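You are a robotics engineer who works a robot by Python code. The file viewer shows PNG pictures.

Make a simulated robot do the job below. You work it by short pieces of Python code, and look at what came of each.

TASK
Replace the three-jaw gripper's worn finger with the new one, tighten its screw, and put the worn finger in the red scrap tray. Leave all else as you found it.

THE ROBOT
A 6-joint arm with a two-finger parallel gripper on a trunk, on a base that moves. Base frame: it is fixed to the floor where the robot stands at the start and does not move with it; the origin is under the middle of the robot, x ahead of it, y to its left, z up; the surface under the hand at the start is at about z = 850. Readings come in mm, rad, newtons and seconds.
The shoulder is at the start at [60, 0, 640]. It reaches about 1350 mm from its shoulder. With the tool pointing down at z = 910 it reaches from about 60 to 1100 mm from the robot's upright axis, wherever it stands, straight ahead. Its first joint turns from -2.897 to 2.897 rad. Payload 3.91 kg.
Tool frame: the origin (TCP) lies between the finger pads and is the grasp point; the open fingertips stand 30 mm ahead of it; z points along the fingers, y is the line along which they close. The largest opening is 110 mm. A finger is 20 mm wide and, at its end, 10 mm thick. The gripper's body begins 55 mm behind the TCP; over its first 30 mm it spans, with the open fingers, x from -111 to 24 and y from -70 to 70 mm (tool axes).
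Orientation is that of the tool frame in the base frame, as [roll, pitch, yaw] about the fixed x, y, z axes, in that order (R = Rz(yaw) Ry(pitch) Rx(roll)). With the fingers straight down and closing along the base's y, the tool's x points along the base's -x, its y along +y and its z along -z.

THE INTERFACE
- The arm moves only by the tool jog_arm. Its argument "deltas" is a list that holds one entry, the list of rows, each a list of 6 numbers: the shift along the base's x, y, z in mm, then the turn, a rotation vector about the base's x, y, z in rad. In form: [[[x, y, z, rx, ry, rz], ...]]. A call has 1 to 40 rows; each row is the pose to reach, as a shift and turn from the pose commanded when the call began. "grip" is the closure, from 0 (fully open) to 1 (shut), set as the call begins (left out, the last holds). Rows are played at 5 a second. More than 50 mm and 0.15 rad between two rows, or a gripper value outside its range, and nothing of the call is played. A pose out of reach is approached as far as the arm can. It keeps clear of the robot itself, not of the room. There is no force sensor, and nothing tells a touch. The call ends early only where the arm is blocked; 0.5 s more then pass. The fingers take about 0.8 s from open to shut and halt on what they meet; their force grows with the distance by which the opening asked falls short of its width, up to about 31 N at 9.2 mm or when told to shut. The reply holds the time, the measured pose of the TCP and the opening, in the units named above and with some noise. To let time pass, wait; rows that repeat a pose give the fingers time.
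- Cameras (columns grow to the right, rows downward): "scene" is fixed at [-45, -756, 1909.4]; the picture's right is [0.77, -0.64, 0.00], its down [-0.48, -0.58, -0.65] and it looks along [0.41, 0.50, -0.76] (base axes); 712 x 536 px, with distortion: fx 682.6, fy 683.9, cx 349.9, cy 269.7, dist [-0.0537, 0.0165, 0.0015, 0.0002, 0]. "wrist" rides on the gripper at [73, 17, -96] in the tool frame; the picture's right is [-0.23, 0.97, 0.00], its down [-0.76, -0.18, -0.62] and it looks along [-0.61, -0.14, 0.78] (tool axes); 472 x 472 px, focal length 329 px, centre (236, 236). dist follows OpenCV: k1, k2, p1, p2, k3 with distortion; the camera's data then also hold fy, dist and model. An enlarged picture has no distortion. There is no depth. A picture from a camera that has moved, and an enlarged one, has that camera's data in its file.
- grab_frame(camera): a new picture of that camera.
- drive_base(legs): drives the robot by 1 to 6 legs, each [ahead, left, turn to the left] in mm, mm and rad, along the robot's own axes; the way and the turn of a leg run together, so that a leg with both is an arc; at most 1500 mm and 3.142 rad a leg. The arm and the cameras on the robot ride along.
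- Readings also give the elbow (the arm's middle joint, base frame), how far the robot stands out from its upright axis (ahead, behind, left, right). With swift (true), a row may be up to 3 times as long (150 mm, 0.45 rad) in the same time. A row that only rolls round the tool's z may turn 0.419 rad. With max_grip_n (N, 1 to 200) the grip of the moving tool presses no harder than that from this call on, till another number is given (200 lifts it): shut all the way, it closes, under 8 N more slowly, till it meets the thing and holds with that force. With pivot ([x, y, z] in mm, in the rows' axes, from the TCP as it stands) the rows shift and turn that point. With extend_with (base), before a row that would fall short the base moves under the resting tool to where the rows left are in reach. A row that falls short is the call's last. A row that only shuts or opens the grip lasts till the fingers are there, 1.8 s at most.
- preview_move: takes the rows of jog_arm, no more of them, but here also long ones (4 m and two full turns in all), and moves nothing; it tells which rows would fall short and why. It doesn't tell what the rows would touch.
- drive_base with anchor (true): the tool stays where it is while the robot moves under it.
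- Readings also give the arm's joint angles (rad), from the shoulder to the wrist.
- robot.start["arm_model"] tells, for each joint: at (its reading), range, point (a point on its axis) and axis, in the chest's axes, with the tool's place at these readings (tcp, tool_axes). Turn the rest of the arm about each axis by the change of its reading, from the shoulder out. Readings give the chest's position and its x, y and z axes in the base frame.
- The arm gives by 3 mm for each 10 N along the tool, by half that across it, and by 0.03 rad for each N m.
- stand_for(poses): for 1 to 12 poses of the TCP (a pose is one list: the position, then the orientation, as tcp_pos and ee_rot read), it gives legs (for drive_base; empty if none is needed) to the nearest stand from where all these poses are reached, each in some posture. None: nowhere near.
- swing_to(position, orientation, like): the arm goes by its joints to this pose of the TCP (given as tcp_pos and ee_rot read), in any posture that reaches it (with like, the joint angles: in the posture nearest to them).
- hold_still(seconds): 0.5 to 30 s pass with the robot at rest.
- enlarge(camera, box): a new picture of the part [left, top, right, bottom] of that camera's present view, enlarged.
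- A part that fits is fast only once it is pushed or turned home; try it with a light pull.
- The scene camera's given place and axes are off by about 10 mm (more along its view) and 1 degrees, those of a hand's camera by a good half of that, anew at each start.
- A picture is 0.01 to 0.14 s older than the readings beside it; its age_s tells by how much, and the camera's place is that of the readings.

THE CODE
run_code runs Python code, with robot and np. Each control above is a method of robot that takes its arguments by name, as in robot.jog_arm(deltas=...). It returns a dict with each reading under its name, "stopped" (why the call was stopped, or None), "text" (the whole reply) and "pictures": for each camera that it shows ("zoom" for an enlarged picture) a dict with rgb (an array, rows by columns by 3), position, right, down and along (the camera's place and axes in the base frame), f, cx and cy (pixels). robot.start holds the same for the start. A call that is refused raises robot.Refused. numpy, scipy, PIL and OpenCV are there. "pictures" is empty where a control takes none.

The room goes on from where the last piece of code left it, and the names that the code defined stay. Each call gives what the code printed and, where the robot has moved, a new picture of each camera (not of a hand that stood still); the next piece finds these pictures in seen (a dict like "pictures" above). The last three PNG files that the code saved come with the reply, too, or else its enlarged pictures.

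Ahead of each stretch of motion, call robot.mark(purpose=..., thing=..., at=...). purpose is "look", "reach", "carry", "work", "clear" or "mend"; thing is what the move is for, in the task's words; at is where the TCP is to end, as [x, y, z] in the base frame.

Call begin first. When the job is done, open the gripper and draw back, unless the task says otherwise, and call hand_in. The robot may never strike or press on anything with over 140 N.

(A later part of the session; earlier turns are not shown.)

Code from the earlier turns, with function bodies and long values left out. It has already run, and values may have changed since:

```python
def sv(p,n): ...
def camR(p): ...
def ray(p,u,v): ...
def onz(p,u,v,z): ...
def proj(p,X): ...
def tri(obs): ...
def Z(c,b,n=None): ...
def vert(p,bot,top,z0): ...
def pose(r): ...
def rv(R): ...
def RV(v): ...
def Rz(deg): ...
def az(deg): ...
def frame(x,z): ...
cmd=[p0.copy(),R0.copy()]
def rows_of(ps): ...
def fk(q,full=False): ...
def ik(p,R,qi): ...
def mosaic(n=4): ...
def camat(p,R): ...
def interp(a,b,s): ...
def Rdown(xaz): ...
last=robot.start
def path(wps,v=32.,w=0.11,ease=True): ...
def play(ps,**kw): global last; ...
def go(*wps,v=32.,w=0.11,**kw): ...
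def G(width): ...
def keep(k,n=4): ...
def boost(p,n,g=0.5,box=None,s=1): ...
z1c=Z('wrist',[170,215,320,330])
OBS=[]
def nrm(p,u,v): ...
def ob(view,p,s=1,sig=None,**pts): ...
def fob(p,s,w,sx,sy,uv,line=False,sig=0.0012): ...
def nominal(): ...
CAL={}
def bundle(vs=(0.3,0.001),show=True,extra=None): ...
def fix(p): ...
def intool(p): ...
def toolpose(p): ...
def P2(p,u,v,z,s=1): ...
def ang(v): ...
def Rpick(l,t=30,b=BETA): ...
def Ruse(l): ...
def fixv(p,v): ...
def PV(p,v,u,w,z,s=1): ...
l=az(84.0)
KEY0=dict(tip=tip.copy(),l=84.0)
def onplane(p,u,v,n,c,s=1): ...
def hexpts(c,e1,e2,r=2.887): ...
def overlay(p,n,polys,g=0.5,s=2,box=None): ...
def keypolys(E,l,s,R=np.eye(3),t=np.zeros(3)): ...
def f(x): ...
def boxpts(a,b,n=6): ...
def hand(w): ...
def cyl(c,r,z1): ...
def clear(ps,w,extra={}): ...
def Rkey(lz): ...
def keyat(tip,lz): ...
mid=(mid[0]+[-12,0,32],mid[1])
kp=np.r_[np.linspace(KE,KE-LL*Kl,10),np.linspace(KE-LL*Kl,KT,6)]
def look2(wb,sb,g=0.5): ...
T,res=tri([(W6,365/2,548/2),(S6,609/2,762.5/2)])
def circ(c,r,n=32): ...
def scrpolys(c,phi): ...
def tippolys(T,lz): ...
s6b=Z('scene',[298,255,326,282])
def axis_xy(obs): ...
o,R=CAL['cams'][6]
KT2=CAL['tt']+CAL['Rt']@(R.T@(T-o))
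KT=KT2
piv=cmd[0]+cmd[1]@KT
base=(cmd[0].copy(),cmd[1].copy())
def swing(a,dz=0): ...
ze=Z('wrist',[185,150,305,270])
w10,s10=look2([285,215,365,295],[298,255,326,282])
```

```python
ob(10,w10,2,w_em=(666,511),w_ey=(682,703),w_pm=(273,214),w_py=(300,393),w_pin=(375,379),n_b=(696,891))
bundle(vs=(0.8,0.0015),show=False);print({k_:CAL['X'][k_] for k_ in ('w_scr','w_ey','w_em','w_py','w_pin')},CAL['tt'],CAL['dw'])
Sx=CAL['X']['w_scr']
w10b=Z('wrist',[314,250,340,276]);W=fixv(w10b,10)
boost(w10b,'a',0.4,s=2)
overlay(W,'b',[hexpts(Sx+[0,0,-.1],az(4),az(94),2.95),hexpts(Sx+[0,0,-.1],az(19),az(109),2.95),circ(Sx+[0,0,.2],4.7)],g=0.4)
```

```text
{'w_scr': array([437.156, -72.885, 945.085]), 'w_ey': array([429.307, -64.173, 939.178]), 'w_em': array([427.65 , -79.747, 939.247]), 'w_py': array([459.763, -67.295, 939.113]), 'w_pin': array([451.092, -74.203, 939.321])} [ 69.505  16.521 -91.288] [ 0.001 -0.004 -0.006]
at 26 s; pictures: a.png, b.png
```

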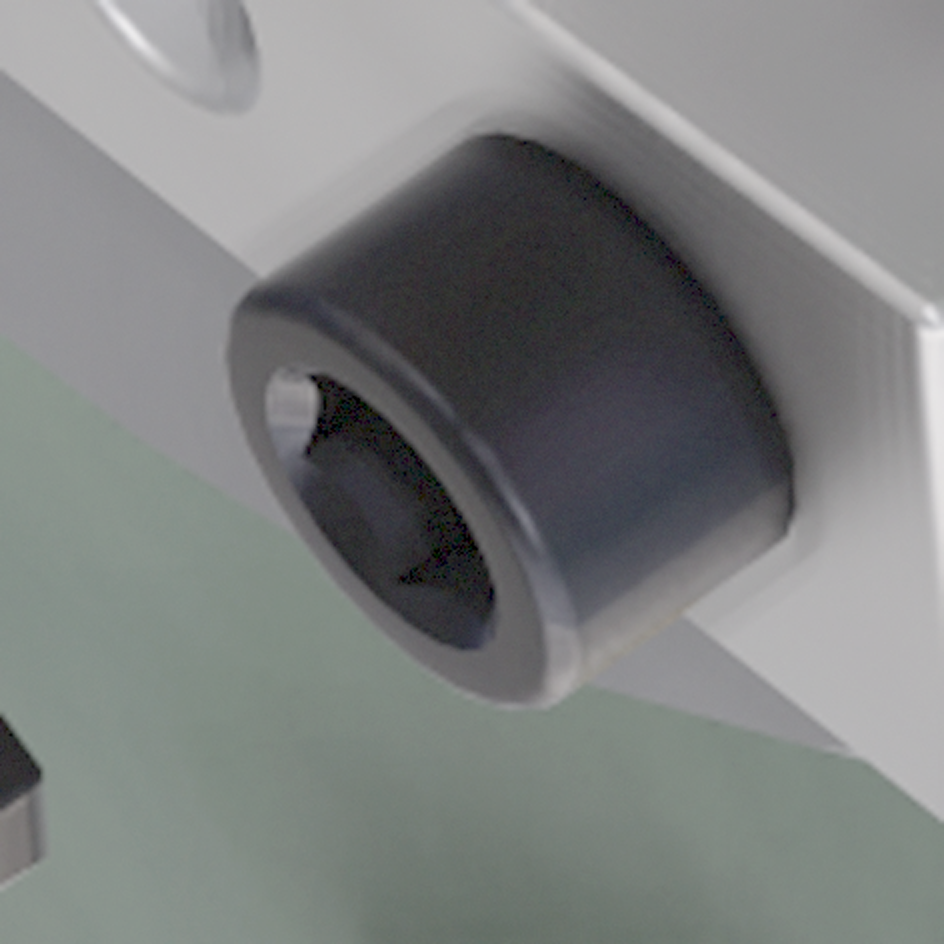

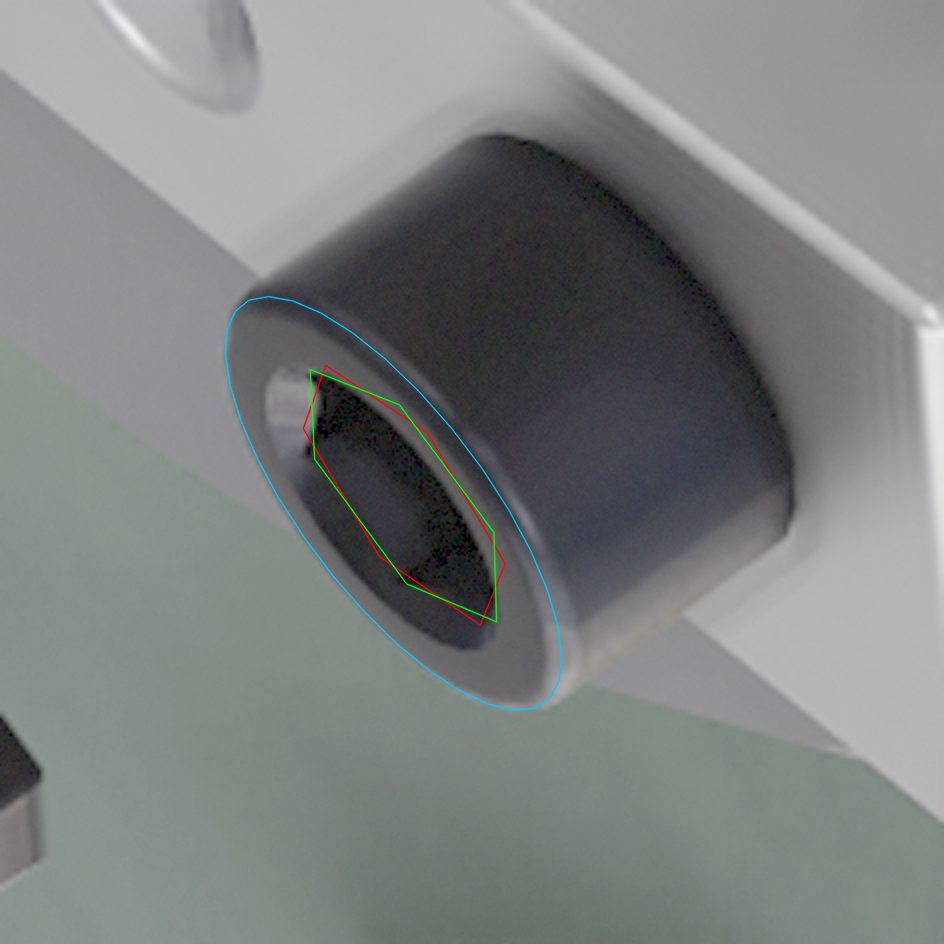

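```python
Pp,Rp=KEY0['cmd']
off=np.array([-2.2,1.0,1.2])
wps=[keyat(Sx+[-8,6,36],228),(mid[0]+[0,0,5],mid[1]),(Pp+[-4,-4,48],Rp),(Pp+[0,0,14],Rp)]
ps=path(wps)+[(Pp+[0,0,z],Rp) for z in (7,3)]
print(len(ps),clear(ps,5,dict(key=kp)));print(robot.preview_move(deltas=[rows_of(ps[:40])])['text'])
q=np.array(last['joint angles'])
for p,R in ps: q=ik(p,R,q);print(q.round(2),(p+R@KT).round())
```

```text
36 {'body': (52.1, 'table', 35), 'copper': (76.8, 'table', 35), 'cam': (96.5, 'table', 35), 'fing': (6.5, 'table', 35), 'key': (15.3, 'p1', 0)}
every row is in reach
[ 0.73 -0.67 -0.    2.38  0.95  0.74 -2.66] [439. -73. 958.]
[ 0.69 -0.7   0.    2.39  0.87  0.68 -2.53] [439. -71. 961.]
[ 0.63 -0.73  0.    2.39  0.74  0.6  -2.35] [438. -70. 964.]
[ 0.56 -0.76  0.    2.4   0.53  0.53 -2.09] [437. -69. 967.]
[ 0.46 -0.79  0.    2.4   0.22  0.49 -1.72] [436. -68. 971.]
[ 0.34 -0.81  0.    2.4  -0.18  0.5  -1.27] [434. -68. 975.]
[ 0.2  -0.82  0.    2.39 -0.53  0.6  -0.85] [431. -68. 980.]
[ 0.06 -0.81  0.    2.39 -0.73  0.72 -0.53] [438. -61. 983.]
[-0.07 -0.79  0.    2.38 -0.85  0.85 -0.28] [445. -54. 987.]
[-0.18 -0.76  0.    2.37 -0.92  0.98 -0.08] [451. -48. 991.]
[-0.27 -0.73  0.    2.35 -0.95  1.1   0.1 ] [457. -42. 994.]
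[-0.34 -0.7   0.    2.33 -0.96  1.2   0.26] [462. -37. 997.]
[-0.4  -0.66  0.    2.31 -0.95  1.3   0.41] [ 467.  -32. 1000.]
[-0.44 -0.62  0.    2.29 -0.93  1.38  0.55] [ 470.  -28. 1002.]
[-0.48 -0.59  0.    2.27 -0.89  1.44  0.68] [ 472.  -23. 1004.]
[-0.5  -0.55  0.    2.24 -0.85  1.5   0.81] [ 473.  -19. 1005.]
[-0.52 -0.52  0.    2.21 -0.8   1.55  0.93] [ 473.  -15. 1006.]
[-0.53 -0.49  0.    2.18 -0.75  1.58  1.05] [ 473.  -10. 1005.]
[-0.54 -0.46  0.    2.16 -0.69  1.61  1.17] [ 471.   -5. 1005.]
[-0.54 -0.44  0.    2.13 -0.63  1.64  1.29] [ 468.    0. 1003.]
[-0.55 -0.43  0.    2.13 -0.59  1.6   1.41] [470.   9. 998.]
[-0.56 -0.42  0.    2.13 -0.56  1.56  1.54] [473.  18. 991.]
[-0.57 -0.41  0.    2.13 -0.53  1.51  1.66] [476.  27. 984.]
[-0.58 -0.4   0.    2.13 -0.51  1.46  1.78] [478.  36. 976.]
[-0.59 -0.39  0.    2.14 -0.5   1.41  1.89] [480.  45. 968.]
[-0.61 -0.38  0.    2.14 -0.49  1.36  2.01] [481.  55. 960.]
[-0.62 -0.38  0.    2.15 -0.49  1.31  2.12] [482.  64. 952.]
[-0.64 -0.37  0.    2.16 -0.5   1.26  2.23] [483.  73. 943.]
[-0.65 -0.36  0.    2.17 -0.51  1.22  2.33] [484.  82. 935.]
[-0.66 -0.36  0.    2.18 -0.52  1.18  2.43] [485.  90. 927.]
[-0.68 -0.35  0.    2.19 -0.54  1.14  2.53] [486.  98. 920.]
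[-0.69 -0.34  0.    2.19 -0.56  1.11  2.62] [487. 106. 913.]
[-0.69 -0.33  0.    2.22 -0.57  1.07  2.64] [489. 108. 895.]
[-0.69 -0.32  0.    2.24 -0.58  1.05  2.67] [491. 110. 879.]
[-0.69 -0.31  0.    2.25 -0.58  1.04  2.67] [491. 110. 872.]
[-0.69 -0.31  0.    2.25 -0.59  1.03  2.68] [491. 110. 868.]
at 26 s; pictures: scene, wrist
```

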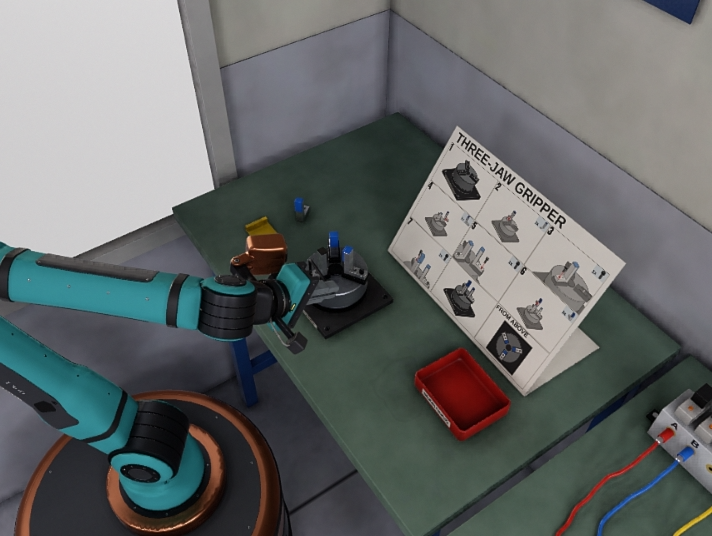

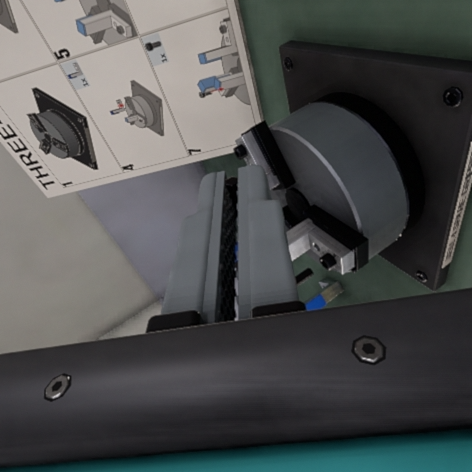

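```python
Pq=Pp+1.5*l
robot.mark(purpose='carry',thing='hex key',at=list(Pq))
wps=[keyat(Sx+[-10,7,40],228),(mid[0]+[0,0,5],mid[1]),(Pq+[-4,-4,48],Rp),(Pq+[0,0,14],Rp)]
play(path(wps)+[(Pq+[0,0,z],Rp) for z in (7,3,0.6,0.2)])
w11,s11=look2([185,150,335,300],[235,200,295,255])
```

```text
t 33.7 cmd [456.5 203.4 885.4] err [-1.7  1.1  0.9] rot [-1.  2.  3.] w 4.0 
off [-1.33  0.53  1.66] [0.8 1.7 1.6]
at 34 s; pictures: scene, wrist, a.png, b.png
```

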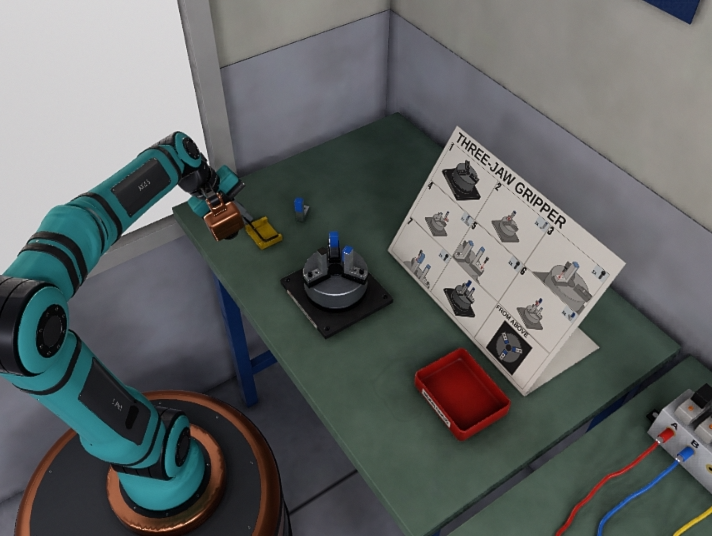

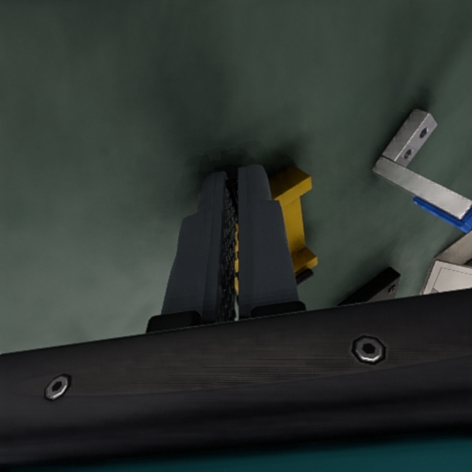

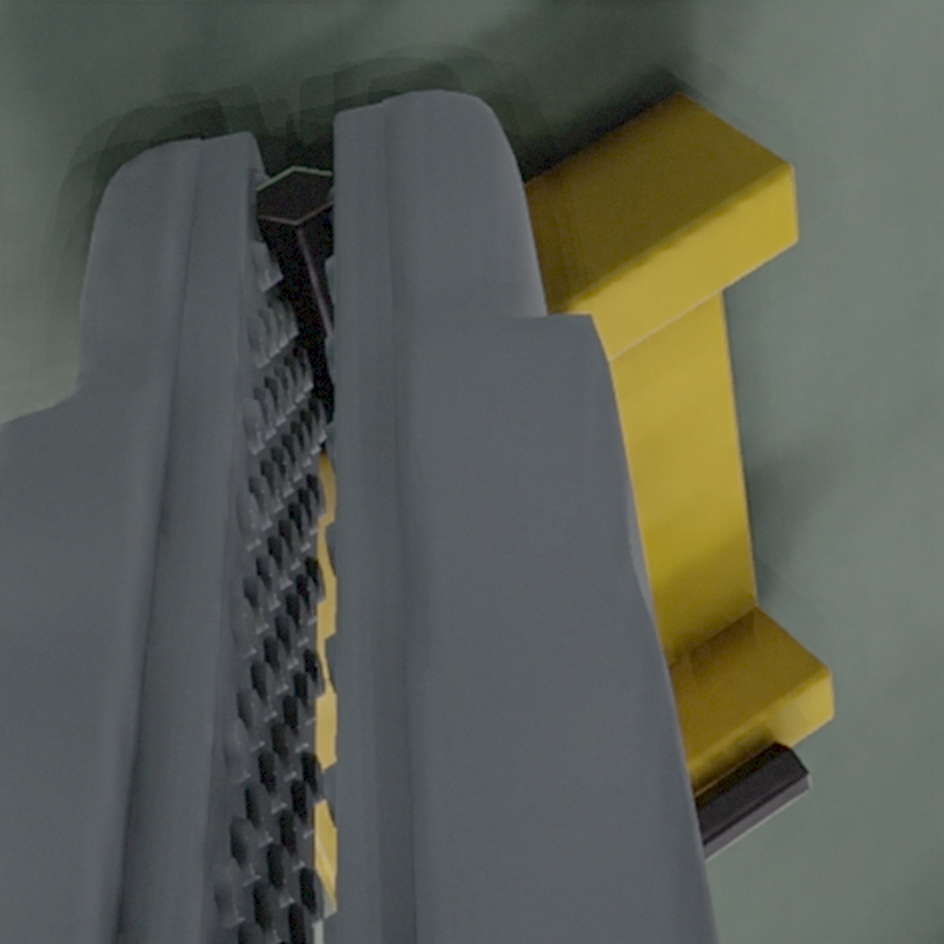

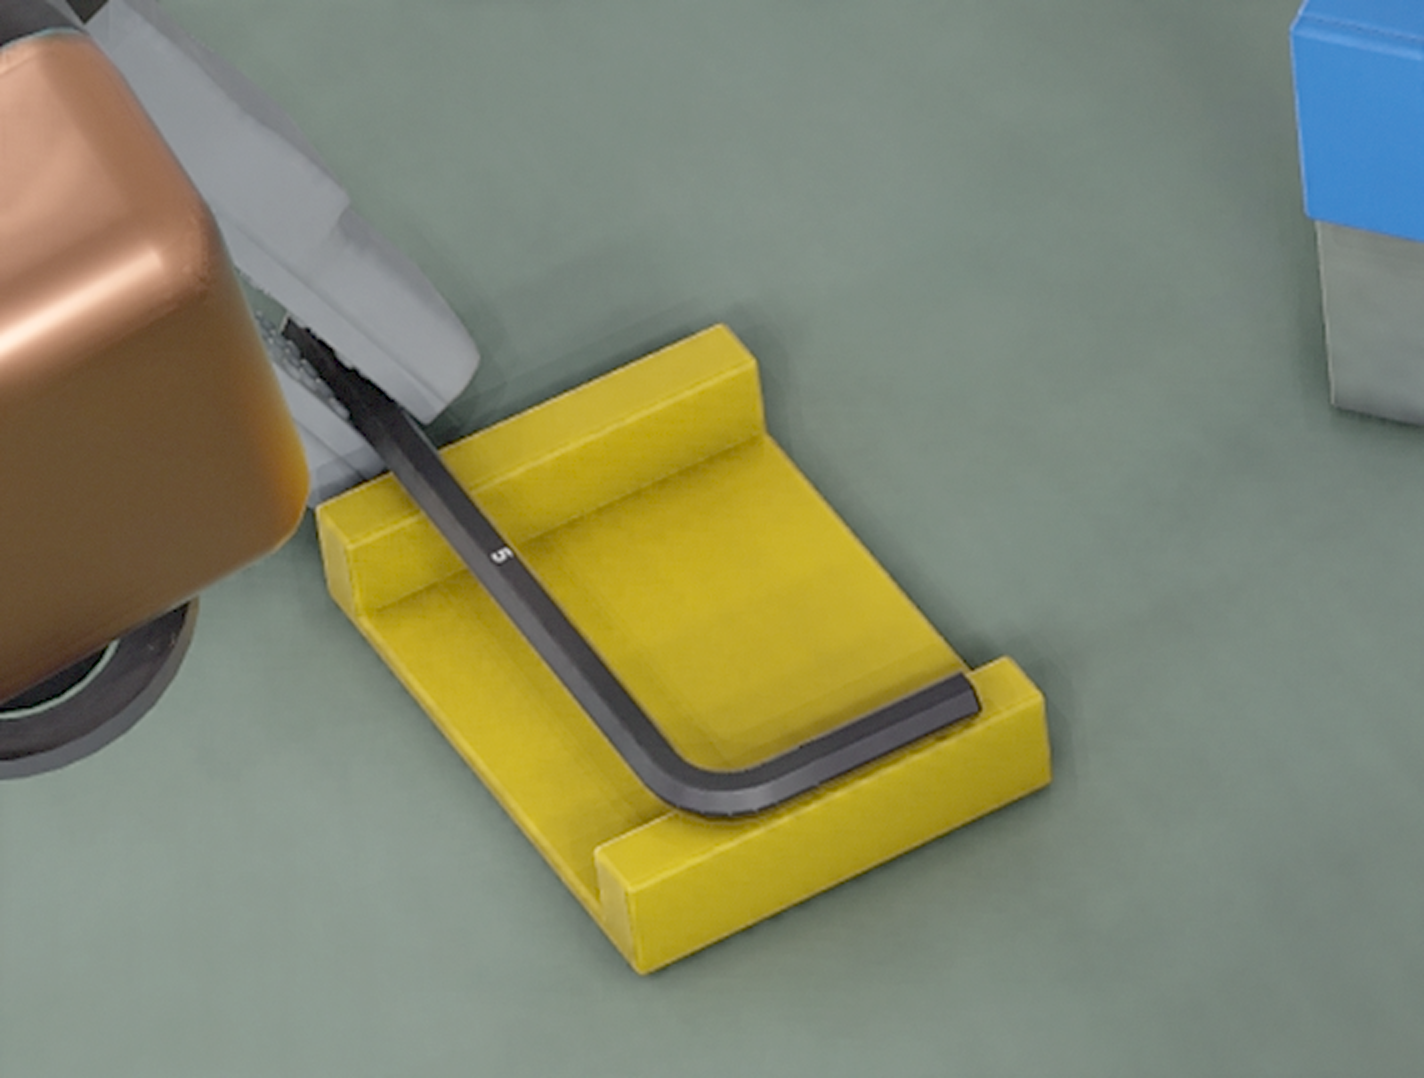

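```python
Tt=intool(w11)
for uv in [(336,114),(385,102),(470,96),(515,160),(547,316),(592,316),(607,355),(630,490),(640,575),(690,780),(715,940),(251,131),(110,180),(80,330),(78,390),(0,420)]:
    print(uv,onplane(Tt,*uv,[1,0,0],10,2).round(1),onplane(Tt,*uv,[1,0,0],-10,2).round(1))
X=CAL['X'];pd=(X['w_py']+X['w_pm'])/2-Sx;print(pd,np.linalg.norm(pd[:2]),ang(pd),np.linalg.norm(X['w_pin']-Sx))
print('ends',(X['w_ey']+X['w_em'])/2-Sx)
```

```text
(336, 114) [10.   2.9 29.4] [-10.   -1.6  70. ]
(385, 102) [10.   6.1 29.7] [-10.    2.7  70.3]
(470, 96) [10.  11.6 28.1] [-10.    9.9  68.2]
(515, 160) [10.  13.8 18.8] [-10.   12.9  55.7]
(547, 316) [10.  14.3  1.4] [-10.   13.6  32.5]
(592, 316) [10.  16.6  0.6] [-10.   16.7  31.5]
(607, 355) [10.  17.  -3.2] [-10.   17.2  26.4]
(630, 490) [ 10.   17.  -14.5] [-10.   17.1  11.3]
(640, 575) [ 10.   16.7 -20.7] [-10.   16.8   3.1]
(690, 780) [ 10.   17.2 -33.4] [-10.   17.5 -14. ]
(715, 940) [ 10.   17.1 -41.5] [-10.   17.3 -24.8]
(251, 131) [10.  -2.7 29.5] [-10.   -9.1  70.1]
(110, 180) [ 10.  -11.9  26.7] [-10.  -21.4  66.4]
(80, 330) [ 10.  -12.1   9.1] [-10.  -21.7  42.8]
(78, 390) [ 10.  -11.5   2.9] [-10.  -21.   34.5]
(0, 420) [ 10.  -15.8   1.3] [-10.  -26.7  32.5]
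[21.602 -2.125 -5.916] 21.706538440165854 -5.618800819269812 15.138268842877594
ends [-8.677  0.926 -5.872]
at 34 s; pictures: none, as the robot has not moved
```

```python
PD=-6.1
def Rspin(psi,al=5.0): return RV(-az(PD+90)*np.radians(al))@Rdown(psi)
print(Rspin(0)[:,2])
KEY0['cmd2']=(cmd[0].copy(),cmd[1].copy())
robot.mark(purpose='clear',thing='hex key',at=list(cmd[0]-30*Rp[:,2]))
play([(cmd[0],Rp)]*2,grip=G(12))
def spinpose(c,psi,al=5.0): R=Rspin(psi,al);return (np.array(c)-R@[0,0,28]-off,R)
hov=spinpose([Sx[0]-3,Sx[1],975],60)
a1=(cmd[0]-22*Rp[:,2],Rp);a2=(np.array([432,150,985.]),interp(a1,hov,0.4)[1]);a3=(np.array([426,-40,1022.]),interp(a1,hov,0.9)[1])
ps=path([a1,a2,a3,hov]);print(len(ps),clear(ps,16))
play(ps[:3])
robot.mark(purpose='reach',thing="worn finger's screw",at=list(spinpose([Sx[0],Sx[1],943],2)[0]))
play(ps[3:],grip=G(16))
w12,s12=look2([190,100,310,220],[285,215,350,285])
sk2=Z('scene',[240,210,290,255],'c')
```

```text
[ 0.087 -0.009 -0.996]
t 35.2 cmd [456.5 203.4 885.4] err [-1.6  0.7  0.9] rot [-1.  2.  3.] w 11.9 
13 {'body': (63.6, 'table', 0), 'copper': (81.0, 'p1', 12), 'cam': (101.9, 'p2', 12), 'fing': (0.0, 'p1', 12)}
t 36.5 cmd [440.1 183.3 938.9] err [-1.5  0.5  0.7] rot [ 4. -0.  2.] w 11.9 
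t 39.1 cmd [ 433.9  -73.6 1001.7] err [-2.8  1.7  1.5] rot [-1. -1. -2.] w 16.1 
off [-2.94  1.28  1.02] [1.  1.  0.3]
at 39 s; pictures: scene, wrist, a.png, b.png, c.png
```

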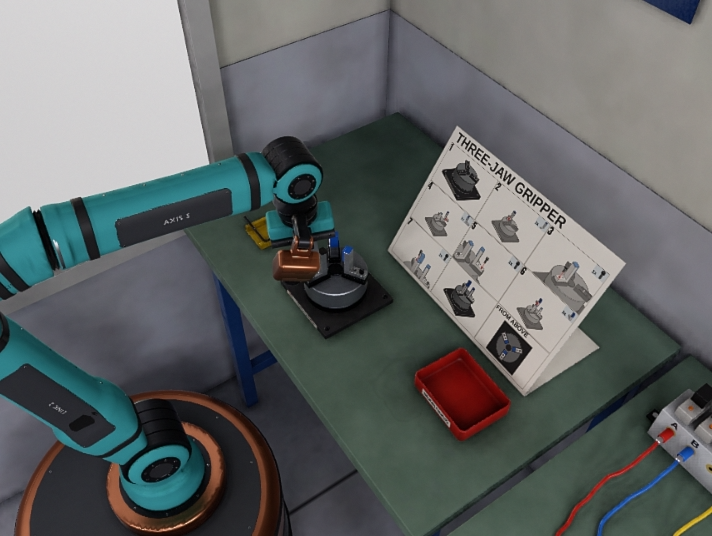

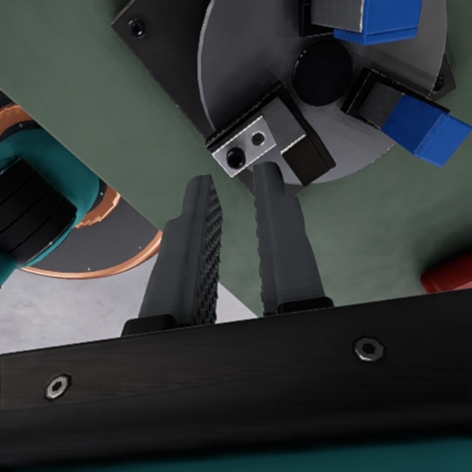

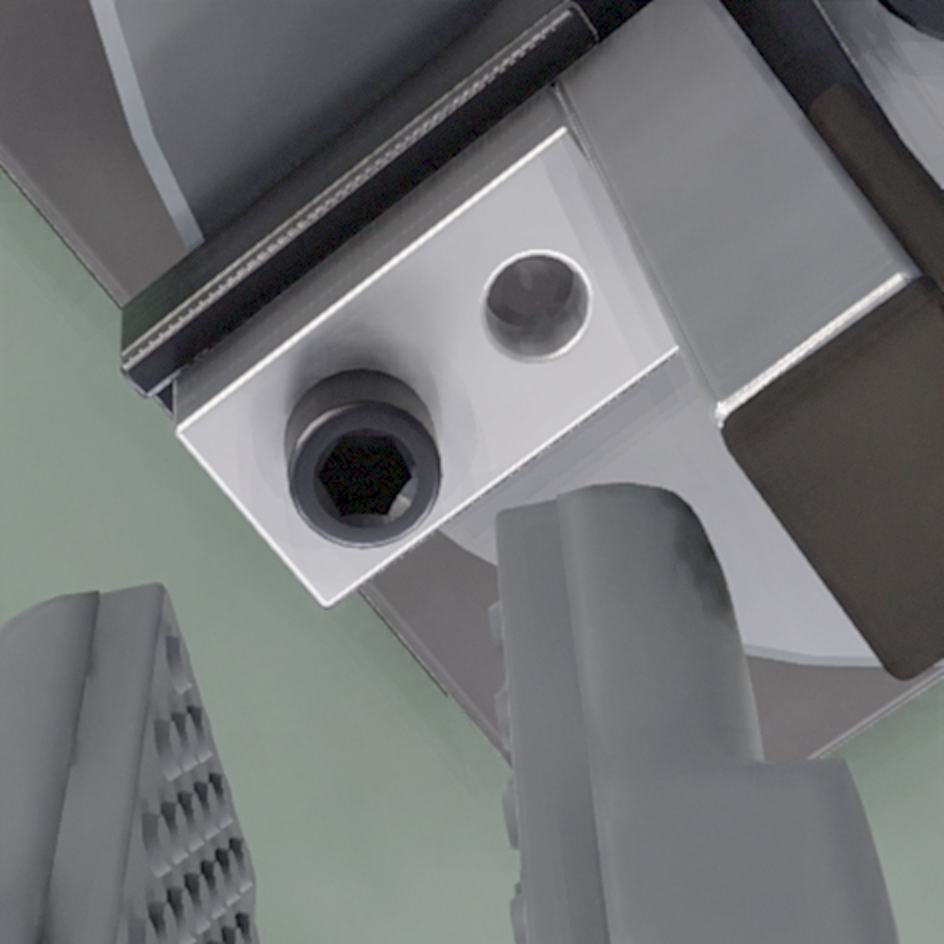

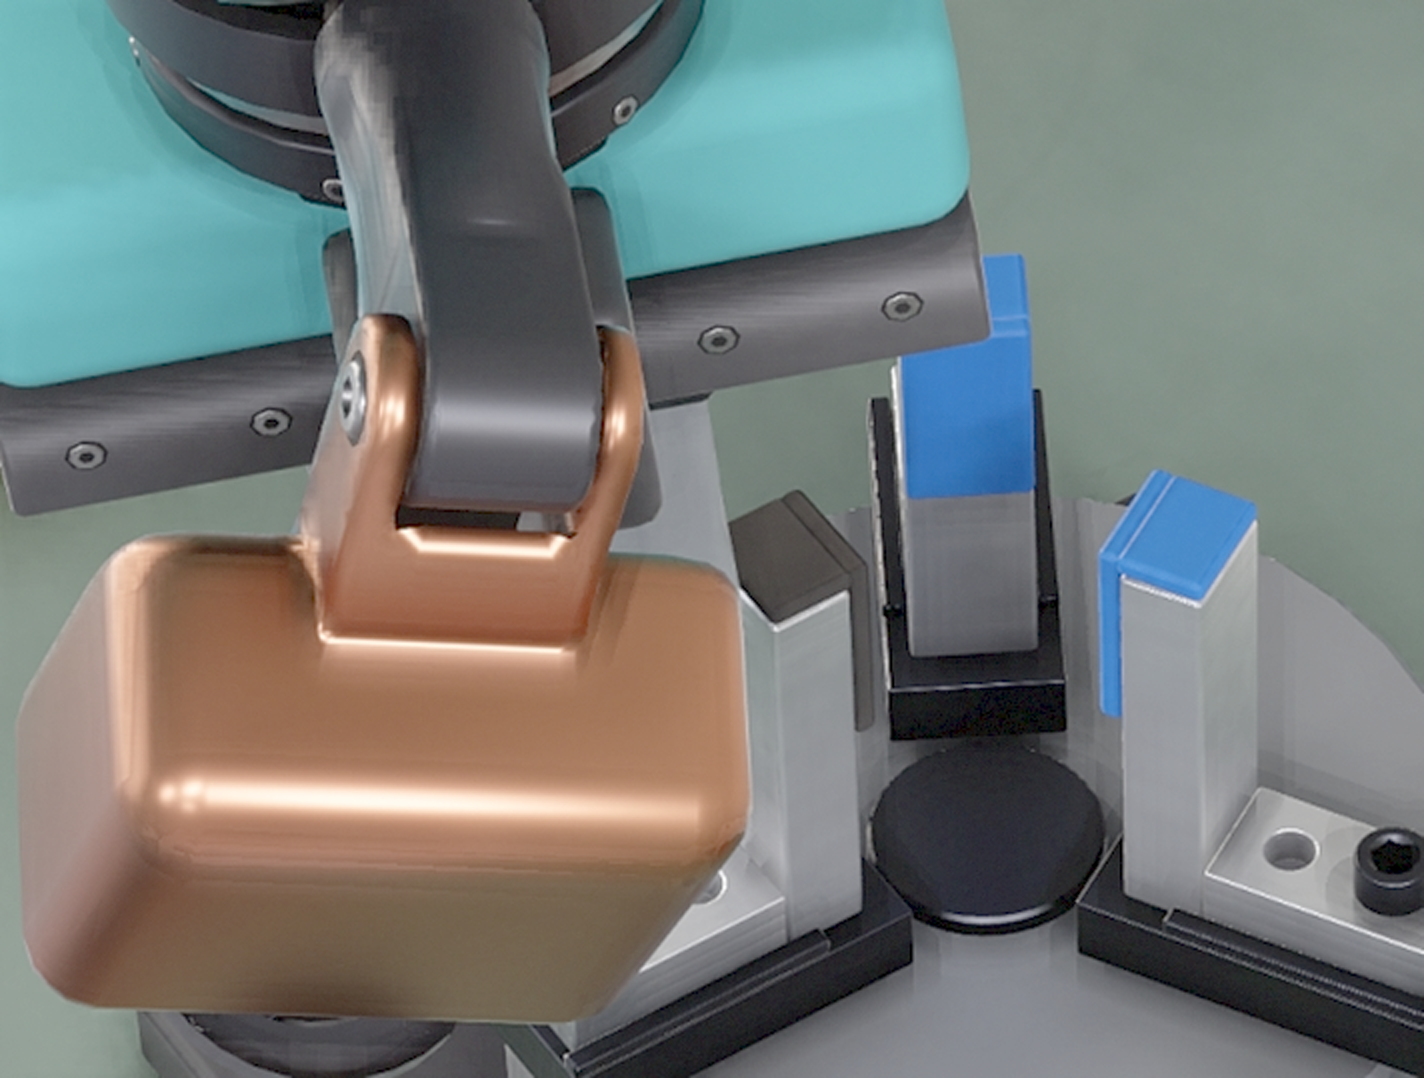

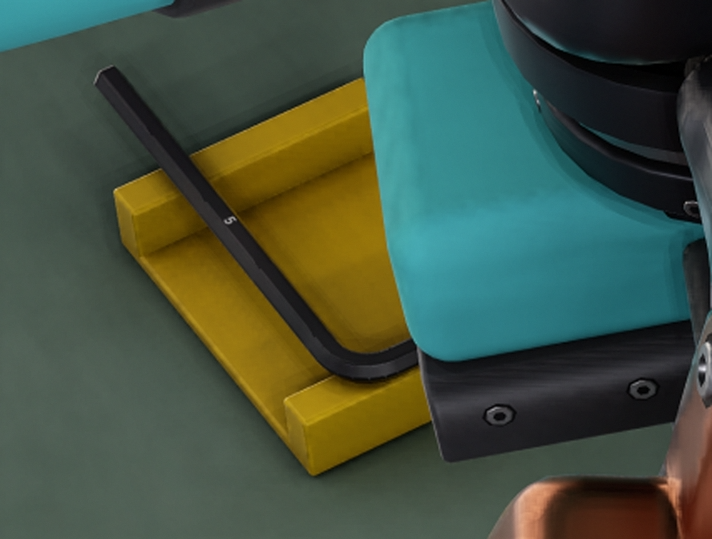

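```python
ob(12,w12,2,w_ey=(178,431),w_em=(326,607),w_py=(564,129),w_pm=(679,351),w_pin=(536,304),w_t1=(721,413),w_t2=(906,274))
ob(1,z1c,2,w_t1=(298,737),w_t2=(377,748));ob('S',s6b,2,w_t1=(867,6))
fob(w12,2,16.1,1,-1,(163,583));fob(w12,2,16.1,1,1,(495,514))
bundle(vs=(0.8,0.0015))
m12=keep(12,3);sv(m12,'m.png')
```

```text
rms 13.82057901875284 big [((1, 'w_pm'), np.float64(-3.7)), ((1, 'w_pin'), np.float64(2.6)), (('S', 'w_pm'), np.float64(-2.5)), ((12, 'w_pm'), np.float64(3.7)), ((1, 'w_t1'), np.float64(-16.9)), ((1, 'w_t1'), np.float64(-99.6)), ((1, 'w_t2'), np.float64(-9.7)), ((1, 'w_t2'), np.float64(-99.5)), (('S', 'w_t1'), np.float64(33.8)), (('S', 'w_t1'), np.float64(135.8)), (('f', 79.8, -1, 1), np.float64(-3.3)), (('fl', 79.8, 1, 1), np.float64(4.8))]
dw [ 1.709 -5.087 -5.925] +- [1.618 1.645 1.016] tt [ 69.461  16.653 -91.416] +- [0.244 0.241 0.338]
ds [10.259 -1.016 13.763] ts [  7.345 -12.873  -2.238] finger [9.741 0.829]
view 1 [ 1.278 -0.083 -0.918] [ 0.157  0.282 -0.446]
view 0 [-0.707  0.228 -0.213] [-0.165 -0.486 -0.267]
view 2 [-0.523  0.093 -0.328] [-0.684 -0.369  0.577]
view 6 [0.075 0.284 0.007] [-0.127  0.067 -0.289]
view 10 [-0.717  0.87   0.455] [-0.494  0.071 -1.198]
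view 12 [ 0.057 -0.581  0.61 ] [1.83  0.48  2.923]
five [461.08 160.14 868.66] [0.5 0.6 0.8]
g1 [453.21 185.98 863.41] [0.5 0.6 0.9]
g2 [504.32 180.35 863.27] [0.6 0.6 0.9]
g3 [503.47 172.83 863.24] [0.6 0.6 0.9]
g4 [452.28 178.54 863.53] [0.5 0.6 0.9]
g5 [452.86 186.09 850.55] [0.5 0.6 0.9]
h1 [445.86 115.43 863.45] [0.5 0.5 0.8]
h2 [497.16 110.05 863.67] [0.5 0.5 0.9]
h3 [498.22 117.9  862.41] [0.5 0.5 0.9]
h4 [446.82 123.04 863.16] [0.5 0.5 0.8]
hb [445.64 115.54 849.92] [0.5 0.6 0.8]
j_e1 [523.76 -20.99 939.05] [0.5 0.5 0.6]
j_e2 [536.44 -30.21 939.04] [0.5 0.5 0.6]
j_p1 [506.09 -45.99 939.03] [0.5 0.5 0.6]
j_p2 [518.62 -55.51 939.03] [0.5 0.6 0.6]
j_pin [516.83 -44.31 939.07] [0.5 0.5 0.6]
n_b [556.04 136.99 849.81] [0.6 0.5 0.8]
n_c [599.27 146.52 859.02] [0.7 0.5 0.8]
n_c2 [590.65 159.66 858.77] [0.7 0.6 0.8]
n_hole [587.83 148.21 858.94] [0.6 0.5 0.8]
n_p1 [565.33 142.84 859.  ] [0.6 0.5 0.8]
n_t1 [556.19 136.99 907.21] [0.6 0.5 0.7]
n_t2 [564.58 142.47 906.84] [0.6 0.5 0.7]
ps1 [431.95   0.89 864.52] [0.6 0.7 1. ]
ps2 [ 551.59 -158.7   864.58] [0.8 0.9 1.1]
ps3 [566.43 -12.8  864.94] [0.9 1.  1.2]
w_em [427.19 -80.04 938.9 ] [0.5 0.5 0.5]
w_ey [428.9  -64.39 938.79] [0.5 0.5 0.5]
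w_pin [450.97 -74.3  938.87] [0.5 0.5 0.6]
w_pm [456.38 -83.3  939.08] [0.5 0.5 0.6]
w_py [459.46 -67.45 938.67] [0.5 0.5 0.6]
w_scr [436.6  -73.09 944.7 ] [0.5 0.5 0.6]
w_t1 [455.6  -87.46 940.82] [0.6 0.6 1. ]
w_t2 [469.69 -89.43 939.21] [0.6 0.6 0.6]
at 39 s; pictures: m.png
```

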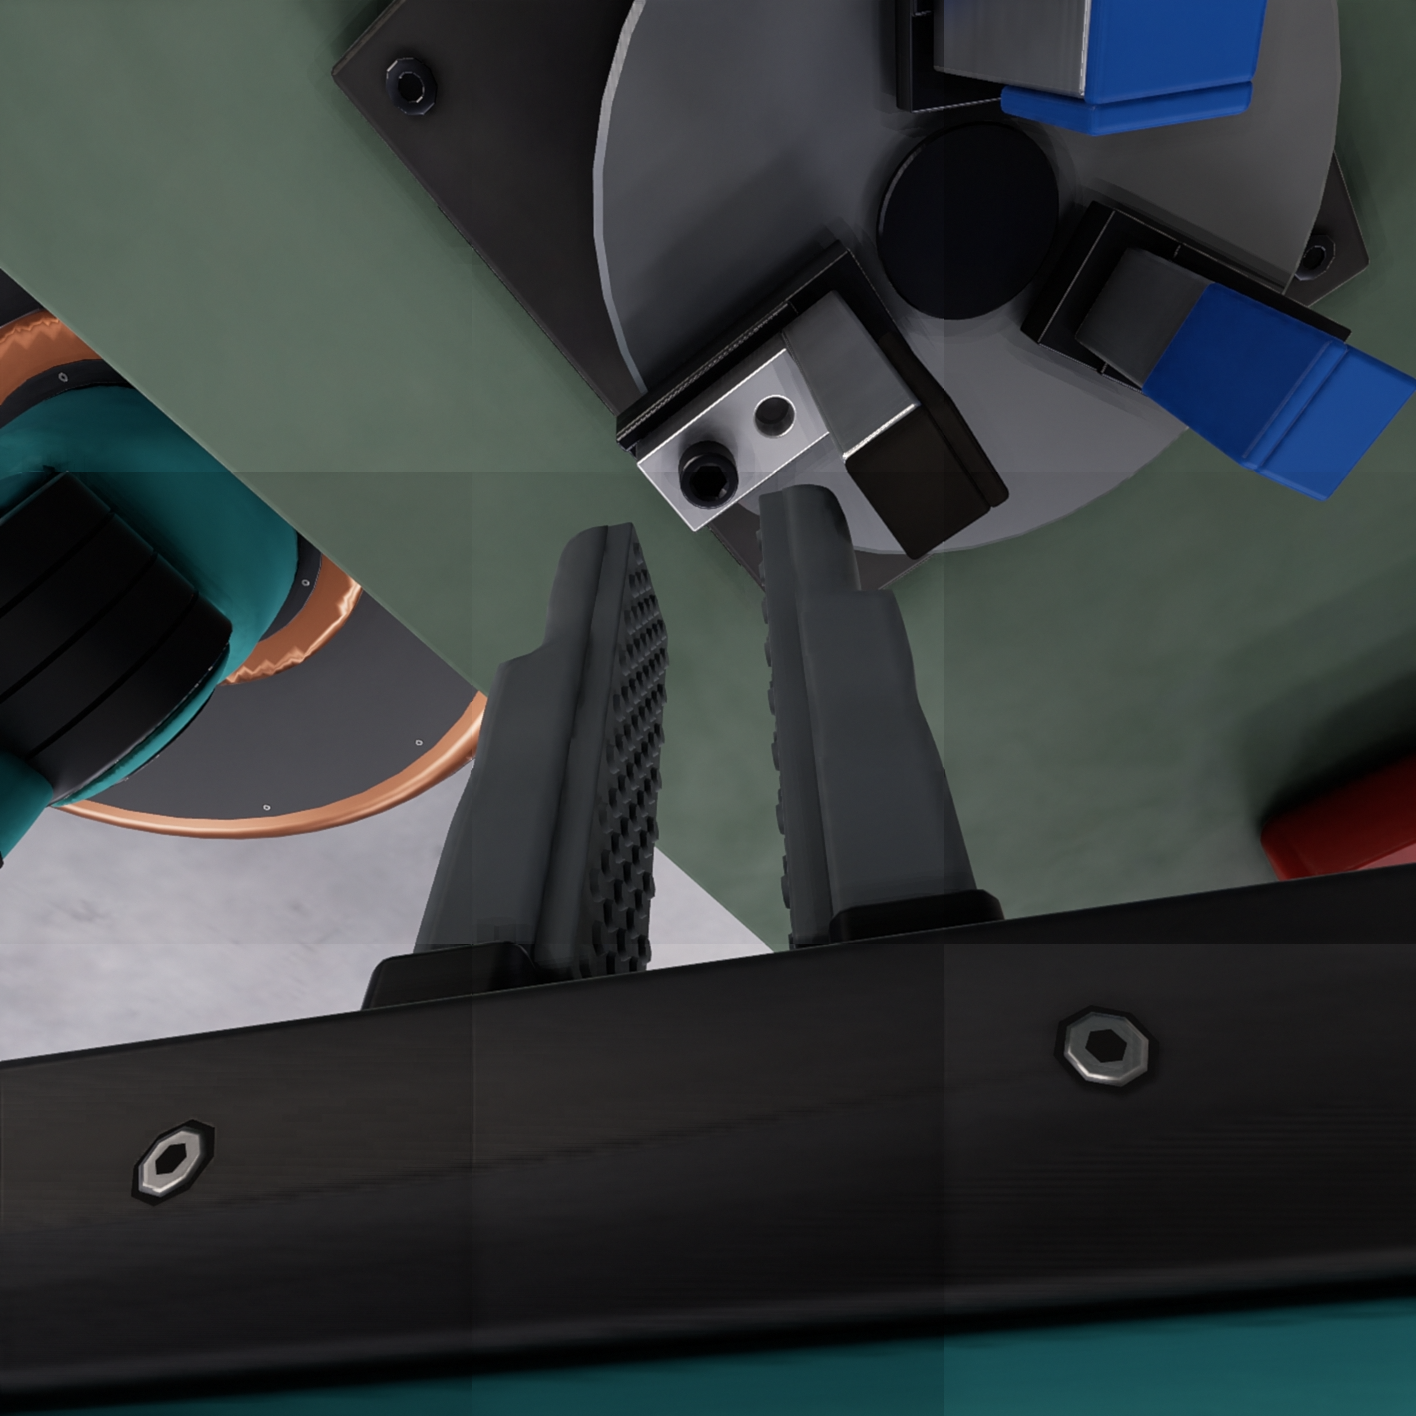

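```python
OBS[:]=[(v,{'w_t1':'t1','w_t2':'t2'}.get(n,n),xy,s) for v,n,xy,s in OBS if not(v==12 and n=='w_pm')]
ob(12,m12,1,ps1=(411,87),ps2=(1316,256),sig=0.0015)
bundle(vs=(0.8,0.0015))
X=CAL['X'];Sx=X['w_scr']
def truetool(v):
    o,R=CAL['cams'][v];Rt=R@CAL['Rt'].T;return o-Rt@CAL['tt'],Rt
tp,tR=truetool(12);print('true-cmd',tp-cmd[0],rv(tR@cmd[1].T)*1e3)
print(PV(w12,12,365,477,Sx[2]+0.2,2))
```

```text
rms 0.5989289546740355 big [(('f', 79.8, -1, 1), np.float64(-3.3)), (('fl', 79.8, 1, 1), np.float64(4.8))]
dw [ 0.843 -4.488 -6.004] +- [1.465 1.575 1.006] tt [ 69.532  16.585 -91.272] +- [0.233 0.22  0.332]
ds [ 9.251  1.304 10.624] ts [ 5.986 -9.683 -0.664] finger [9.738 0.806]
view 1 [ 0.717 -0.402 -0.054] [ 0.116  0.657 -0.305]
view 0 [-0.569  0.222  0.975] [-0.244 -0.503 -0.107]
view 2 [-0.55  -0.167  0.068] [-0.679 -0.171  0.709]
view 6 [ 0.051  0.035 -0.071] [ 0.258  0.139 -0.116]
view 10 [-0.997  0.621  0.152] [-0.58   0.102 -0.701]
view 12 [ 0.081 -0.233 -1.269] [ 1.312 -0.159  0.549]
five [461.22 160.16 868.7 ] [0.5 0.6 0.8]
g1 [453.35 185.97 863.36] [0.5 0.6 0.9]
g2 [504.45 180.43 863.32] [0.6 0.6 0.8]
g3 [503.61 172.9  863.31] [0.6 0.6 0.8]
g4 [452.42 178.53 863.5 ] [0.5 0.6 0.9]
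g5 [453.01 186.06 850.48] [0.5 0.6 0.9]
h1 [446.02 115.46 863.57] [0.5 0.5 0.8]
h2 [497.31 110.15 863.89] [0.5 0.5 0.9]
h3 [498.37 118.   862.6 ] [0.5 0.5 0.9]
h4 [446.97 123.06 863.26] [0.5 0.5 0.8]
hb [445.79 115.53 850.01] [0.5 0.6 0.8]
j_e1 [524.11 -20.89 939.18] [0.5 0.5 0.5]
j_e2 [536.8  -30.1  939.17] [0.5 0.5 0.5]
j_p1 [506.48 -45.91 939.16] [0.5 0.5 0.5]
j_p2 [519.02 -55.42 939.17] [0.5 0.5 0.5]
j_pin [517.21 -44.22 939.21] [0.5 0.5 0.5]
n_b [556.08 137.19 850.11] [0.6 0.5 0.8]
n_c [599.36 146.71 859.23] [0.6 0.5 0.8]
n_c2 [590.76 159.81 858.94] [0.7 0.6 0.8]
n_hole [587.93 148.39 859.14] [0.6 0.5 0.8]
n_p1 [565.42 143.01 859.21] [0.6 0.5 0.8]
n_t1 [556.26 137.22 907.42] [0.6 0.5 0.7]
n_t2 [564.63 142.71 907.04] [0.6 0.5 0.7]
ps1 [432.04   0.81 864.93] [0.5 0.5 0.9]
ps2 [ 552.58 -157.93  865.38] [0.7 0.8 1. ]
ps3 [566.66 -12.61 865.3 ] [0.9 1.  1.2]
t1 [460.37 -67.49 986.79] [0.5 0.5 0.6]
t2 [470.29 -67.97 987.32] [0.5 0.6 0.7]
w_em [427.36 -79.72 939.21] [0.5 0.5 0.5]
w_ey [429.04 -64.18 939.14] [0.5 0.5 0.5]
w_pin [450.89 -74.07 939.25] [0.5 0.5 0.5]
w_pm [457.45 -82.65 939.18] [0.5 0.5 0.5]
w_py [459.26 -67.23 939.12] [0.5 0.5 0.5]
w_scr [436.84 -72.84 945.05] [0.5 0.5 0.5]
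true-cmd [-1.663  1.167  1.566] [ 0.898  0.632 -0.96 ]
[436.938 -72.791 945.248]
at 39 s; pictures: none, as the robot has not moved
```

```python
off=np.array([-1.66,1.17,1.57]);SC=np.array([436.85,-72.8,0]);ZF=939.2
def sp(z,psi,al=5.0,back=0): return spinpose(SC+[0,0,z]-back*az(PD),psi,al)
play([sp(972,54,back=3),sp(968,46,back=3),sp(964,38,back=3),sp(960,30,back=2.5),sp(956,22,back=2),sp(952,14,back=1.2),sp(948,7,back=.5),sp(944.5,4),sp(943,4),sp(943,4)])
w13,s13=look2([190,130,290,230],[292,245,332,290]);print(last['text'])
```

```text
t 41.1 cmd [436.1 -73.7 969.3] err [-1.8  0.3  1. ] rot [-1. -2.  3.] w 16.2 
off [-2.33  0.96  1.88] [-1.1 -1.9  2.8]
t: 41.1
tcp_pos: [434.3, -73.4, 970.3]
ee_rot: [3.125, -0.088, 0.074]
grip_width: 16.2
joint angles: [0.199, -0.398, 0.0, 2.105, 0.009, 1.342, 2.869]
elbow: [-124.8, 35.3, 1204.4]
joints allow a turn about the tool's z of: [0.0, -5.76]
robot x, y, heading: [0.8, -0.1, 0.001]
stands out: [525.0, 305.0, 305.0, 305.0]
chest position: [61.0, 0.4, 639.5]
chest axes: [[1.0, 0.0, -0.0011], [0.0, 1.0, 0.0], [0.0011, 0.0, 1.0]]
at 41 s; pictures: scene, wrist, a.png, b.png
```

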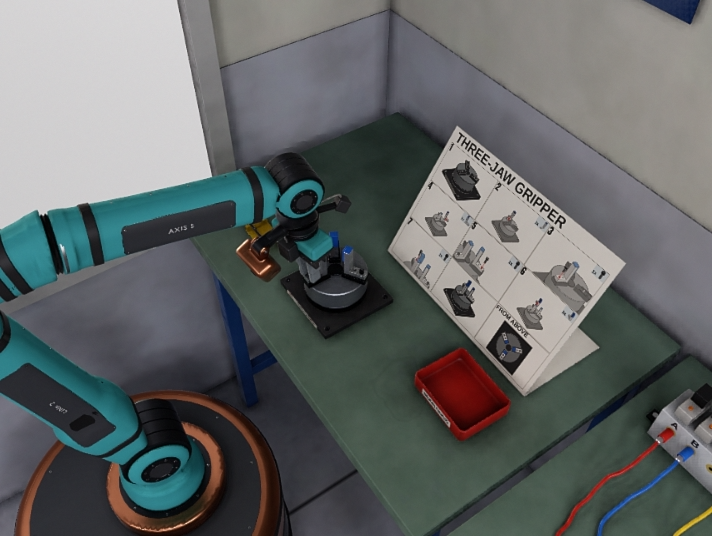

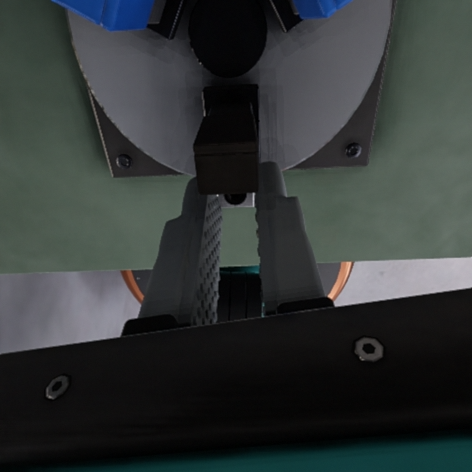

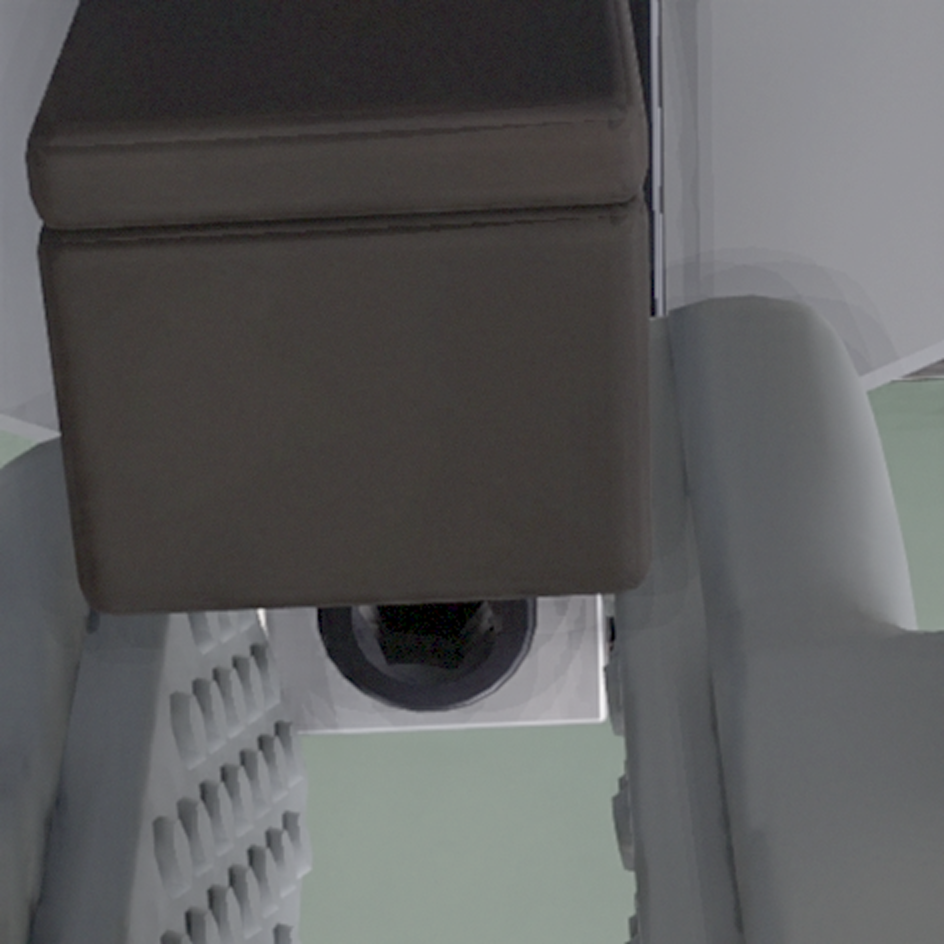

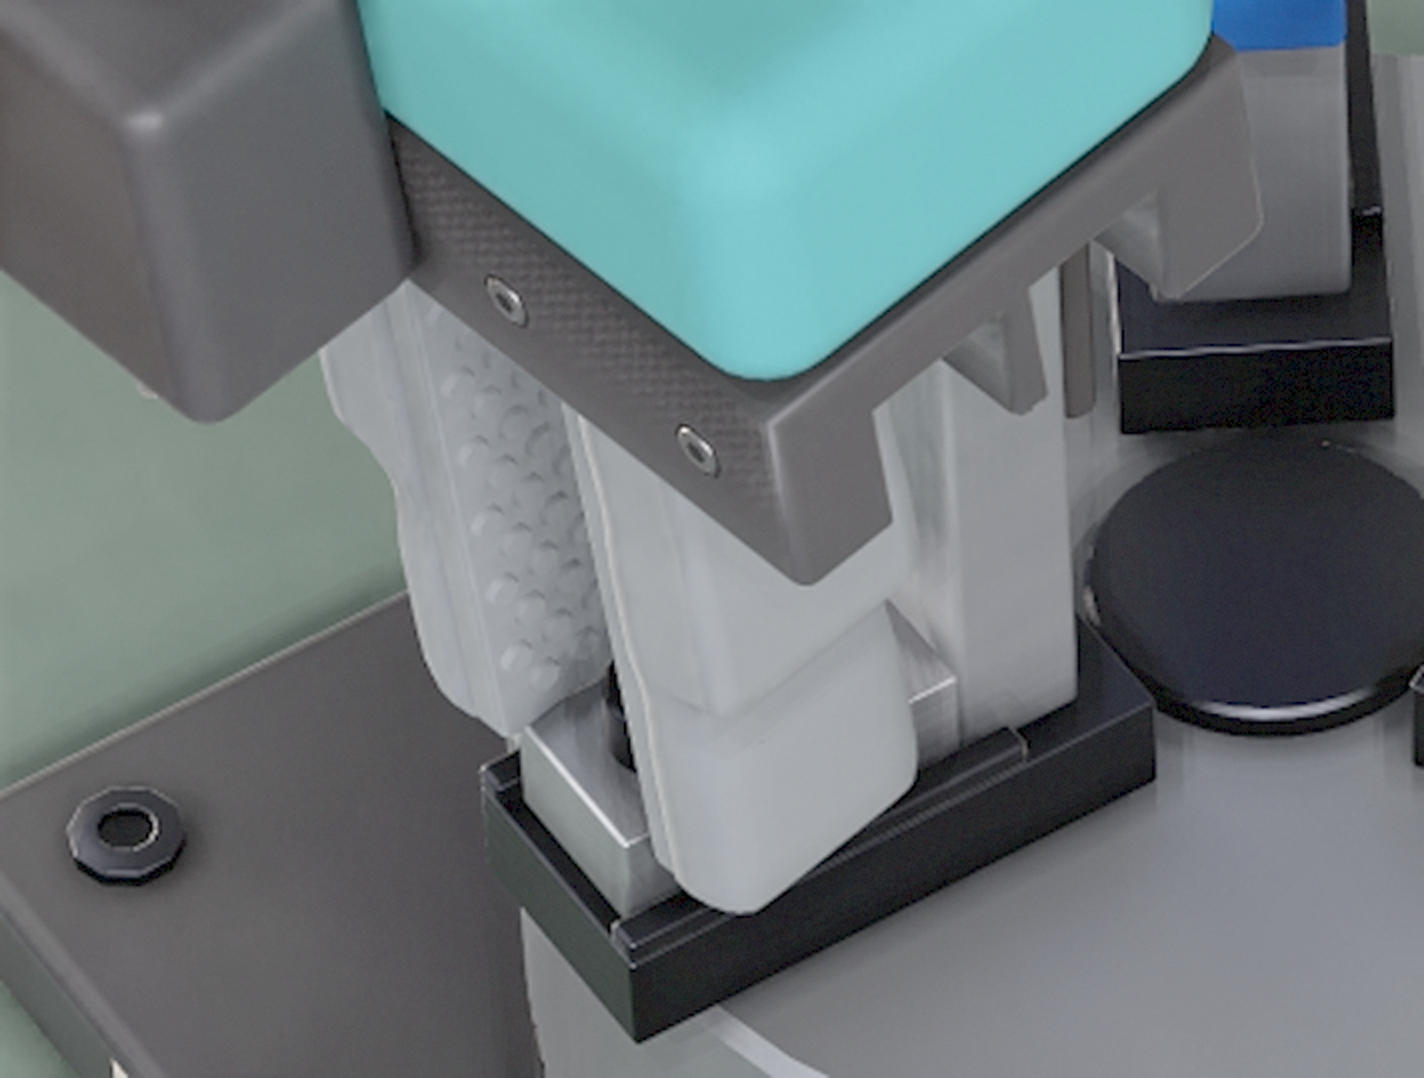

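```python
def wcam(p,tp,tR):
    q=dict(p);R=tR@CAL['Rt'];q.update(position=tp+tR@CAL['tt'],right=R[:,0],down=R[:,1],along=R[:,2]);return q
def footpoly(): return np.array([X['w_ey'],X['w_em'],X['w_pm'],X['w_py']])
def tips(tp,tR,w): return [np.array([tp+tR@np.array([sx*9.75,sy*(w/2+a),z]) for sx,a,z in ((1,.8,30),(-1,.8,30),(-1,.8,0),(-1,.8,30),(-1,10,30),(1,10,30))]) for sy in (1,-1)]
def ov(w,s,ztop,o=None,wd=None):
    tp,tR=cmd[0]+(off if o is None else o),cmd[1]
    P=[circ(SC+[0,0,ztop],4.7),footpoly()]+tips(tp,tR,wd or last['grip_width'])
    overlay(wcam(w,tp,tR),'a',P);overlay(fix(s),'b',P)
ov(w13,s13,945.25)
```

```text
at 41 s; pictures: a.png, b.png
```

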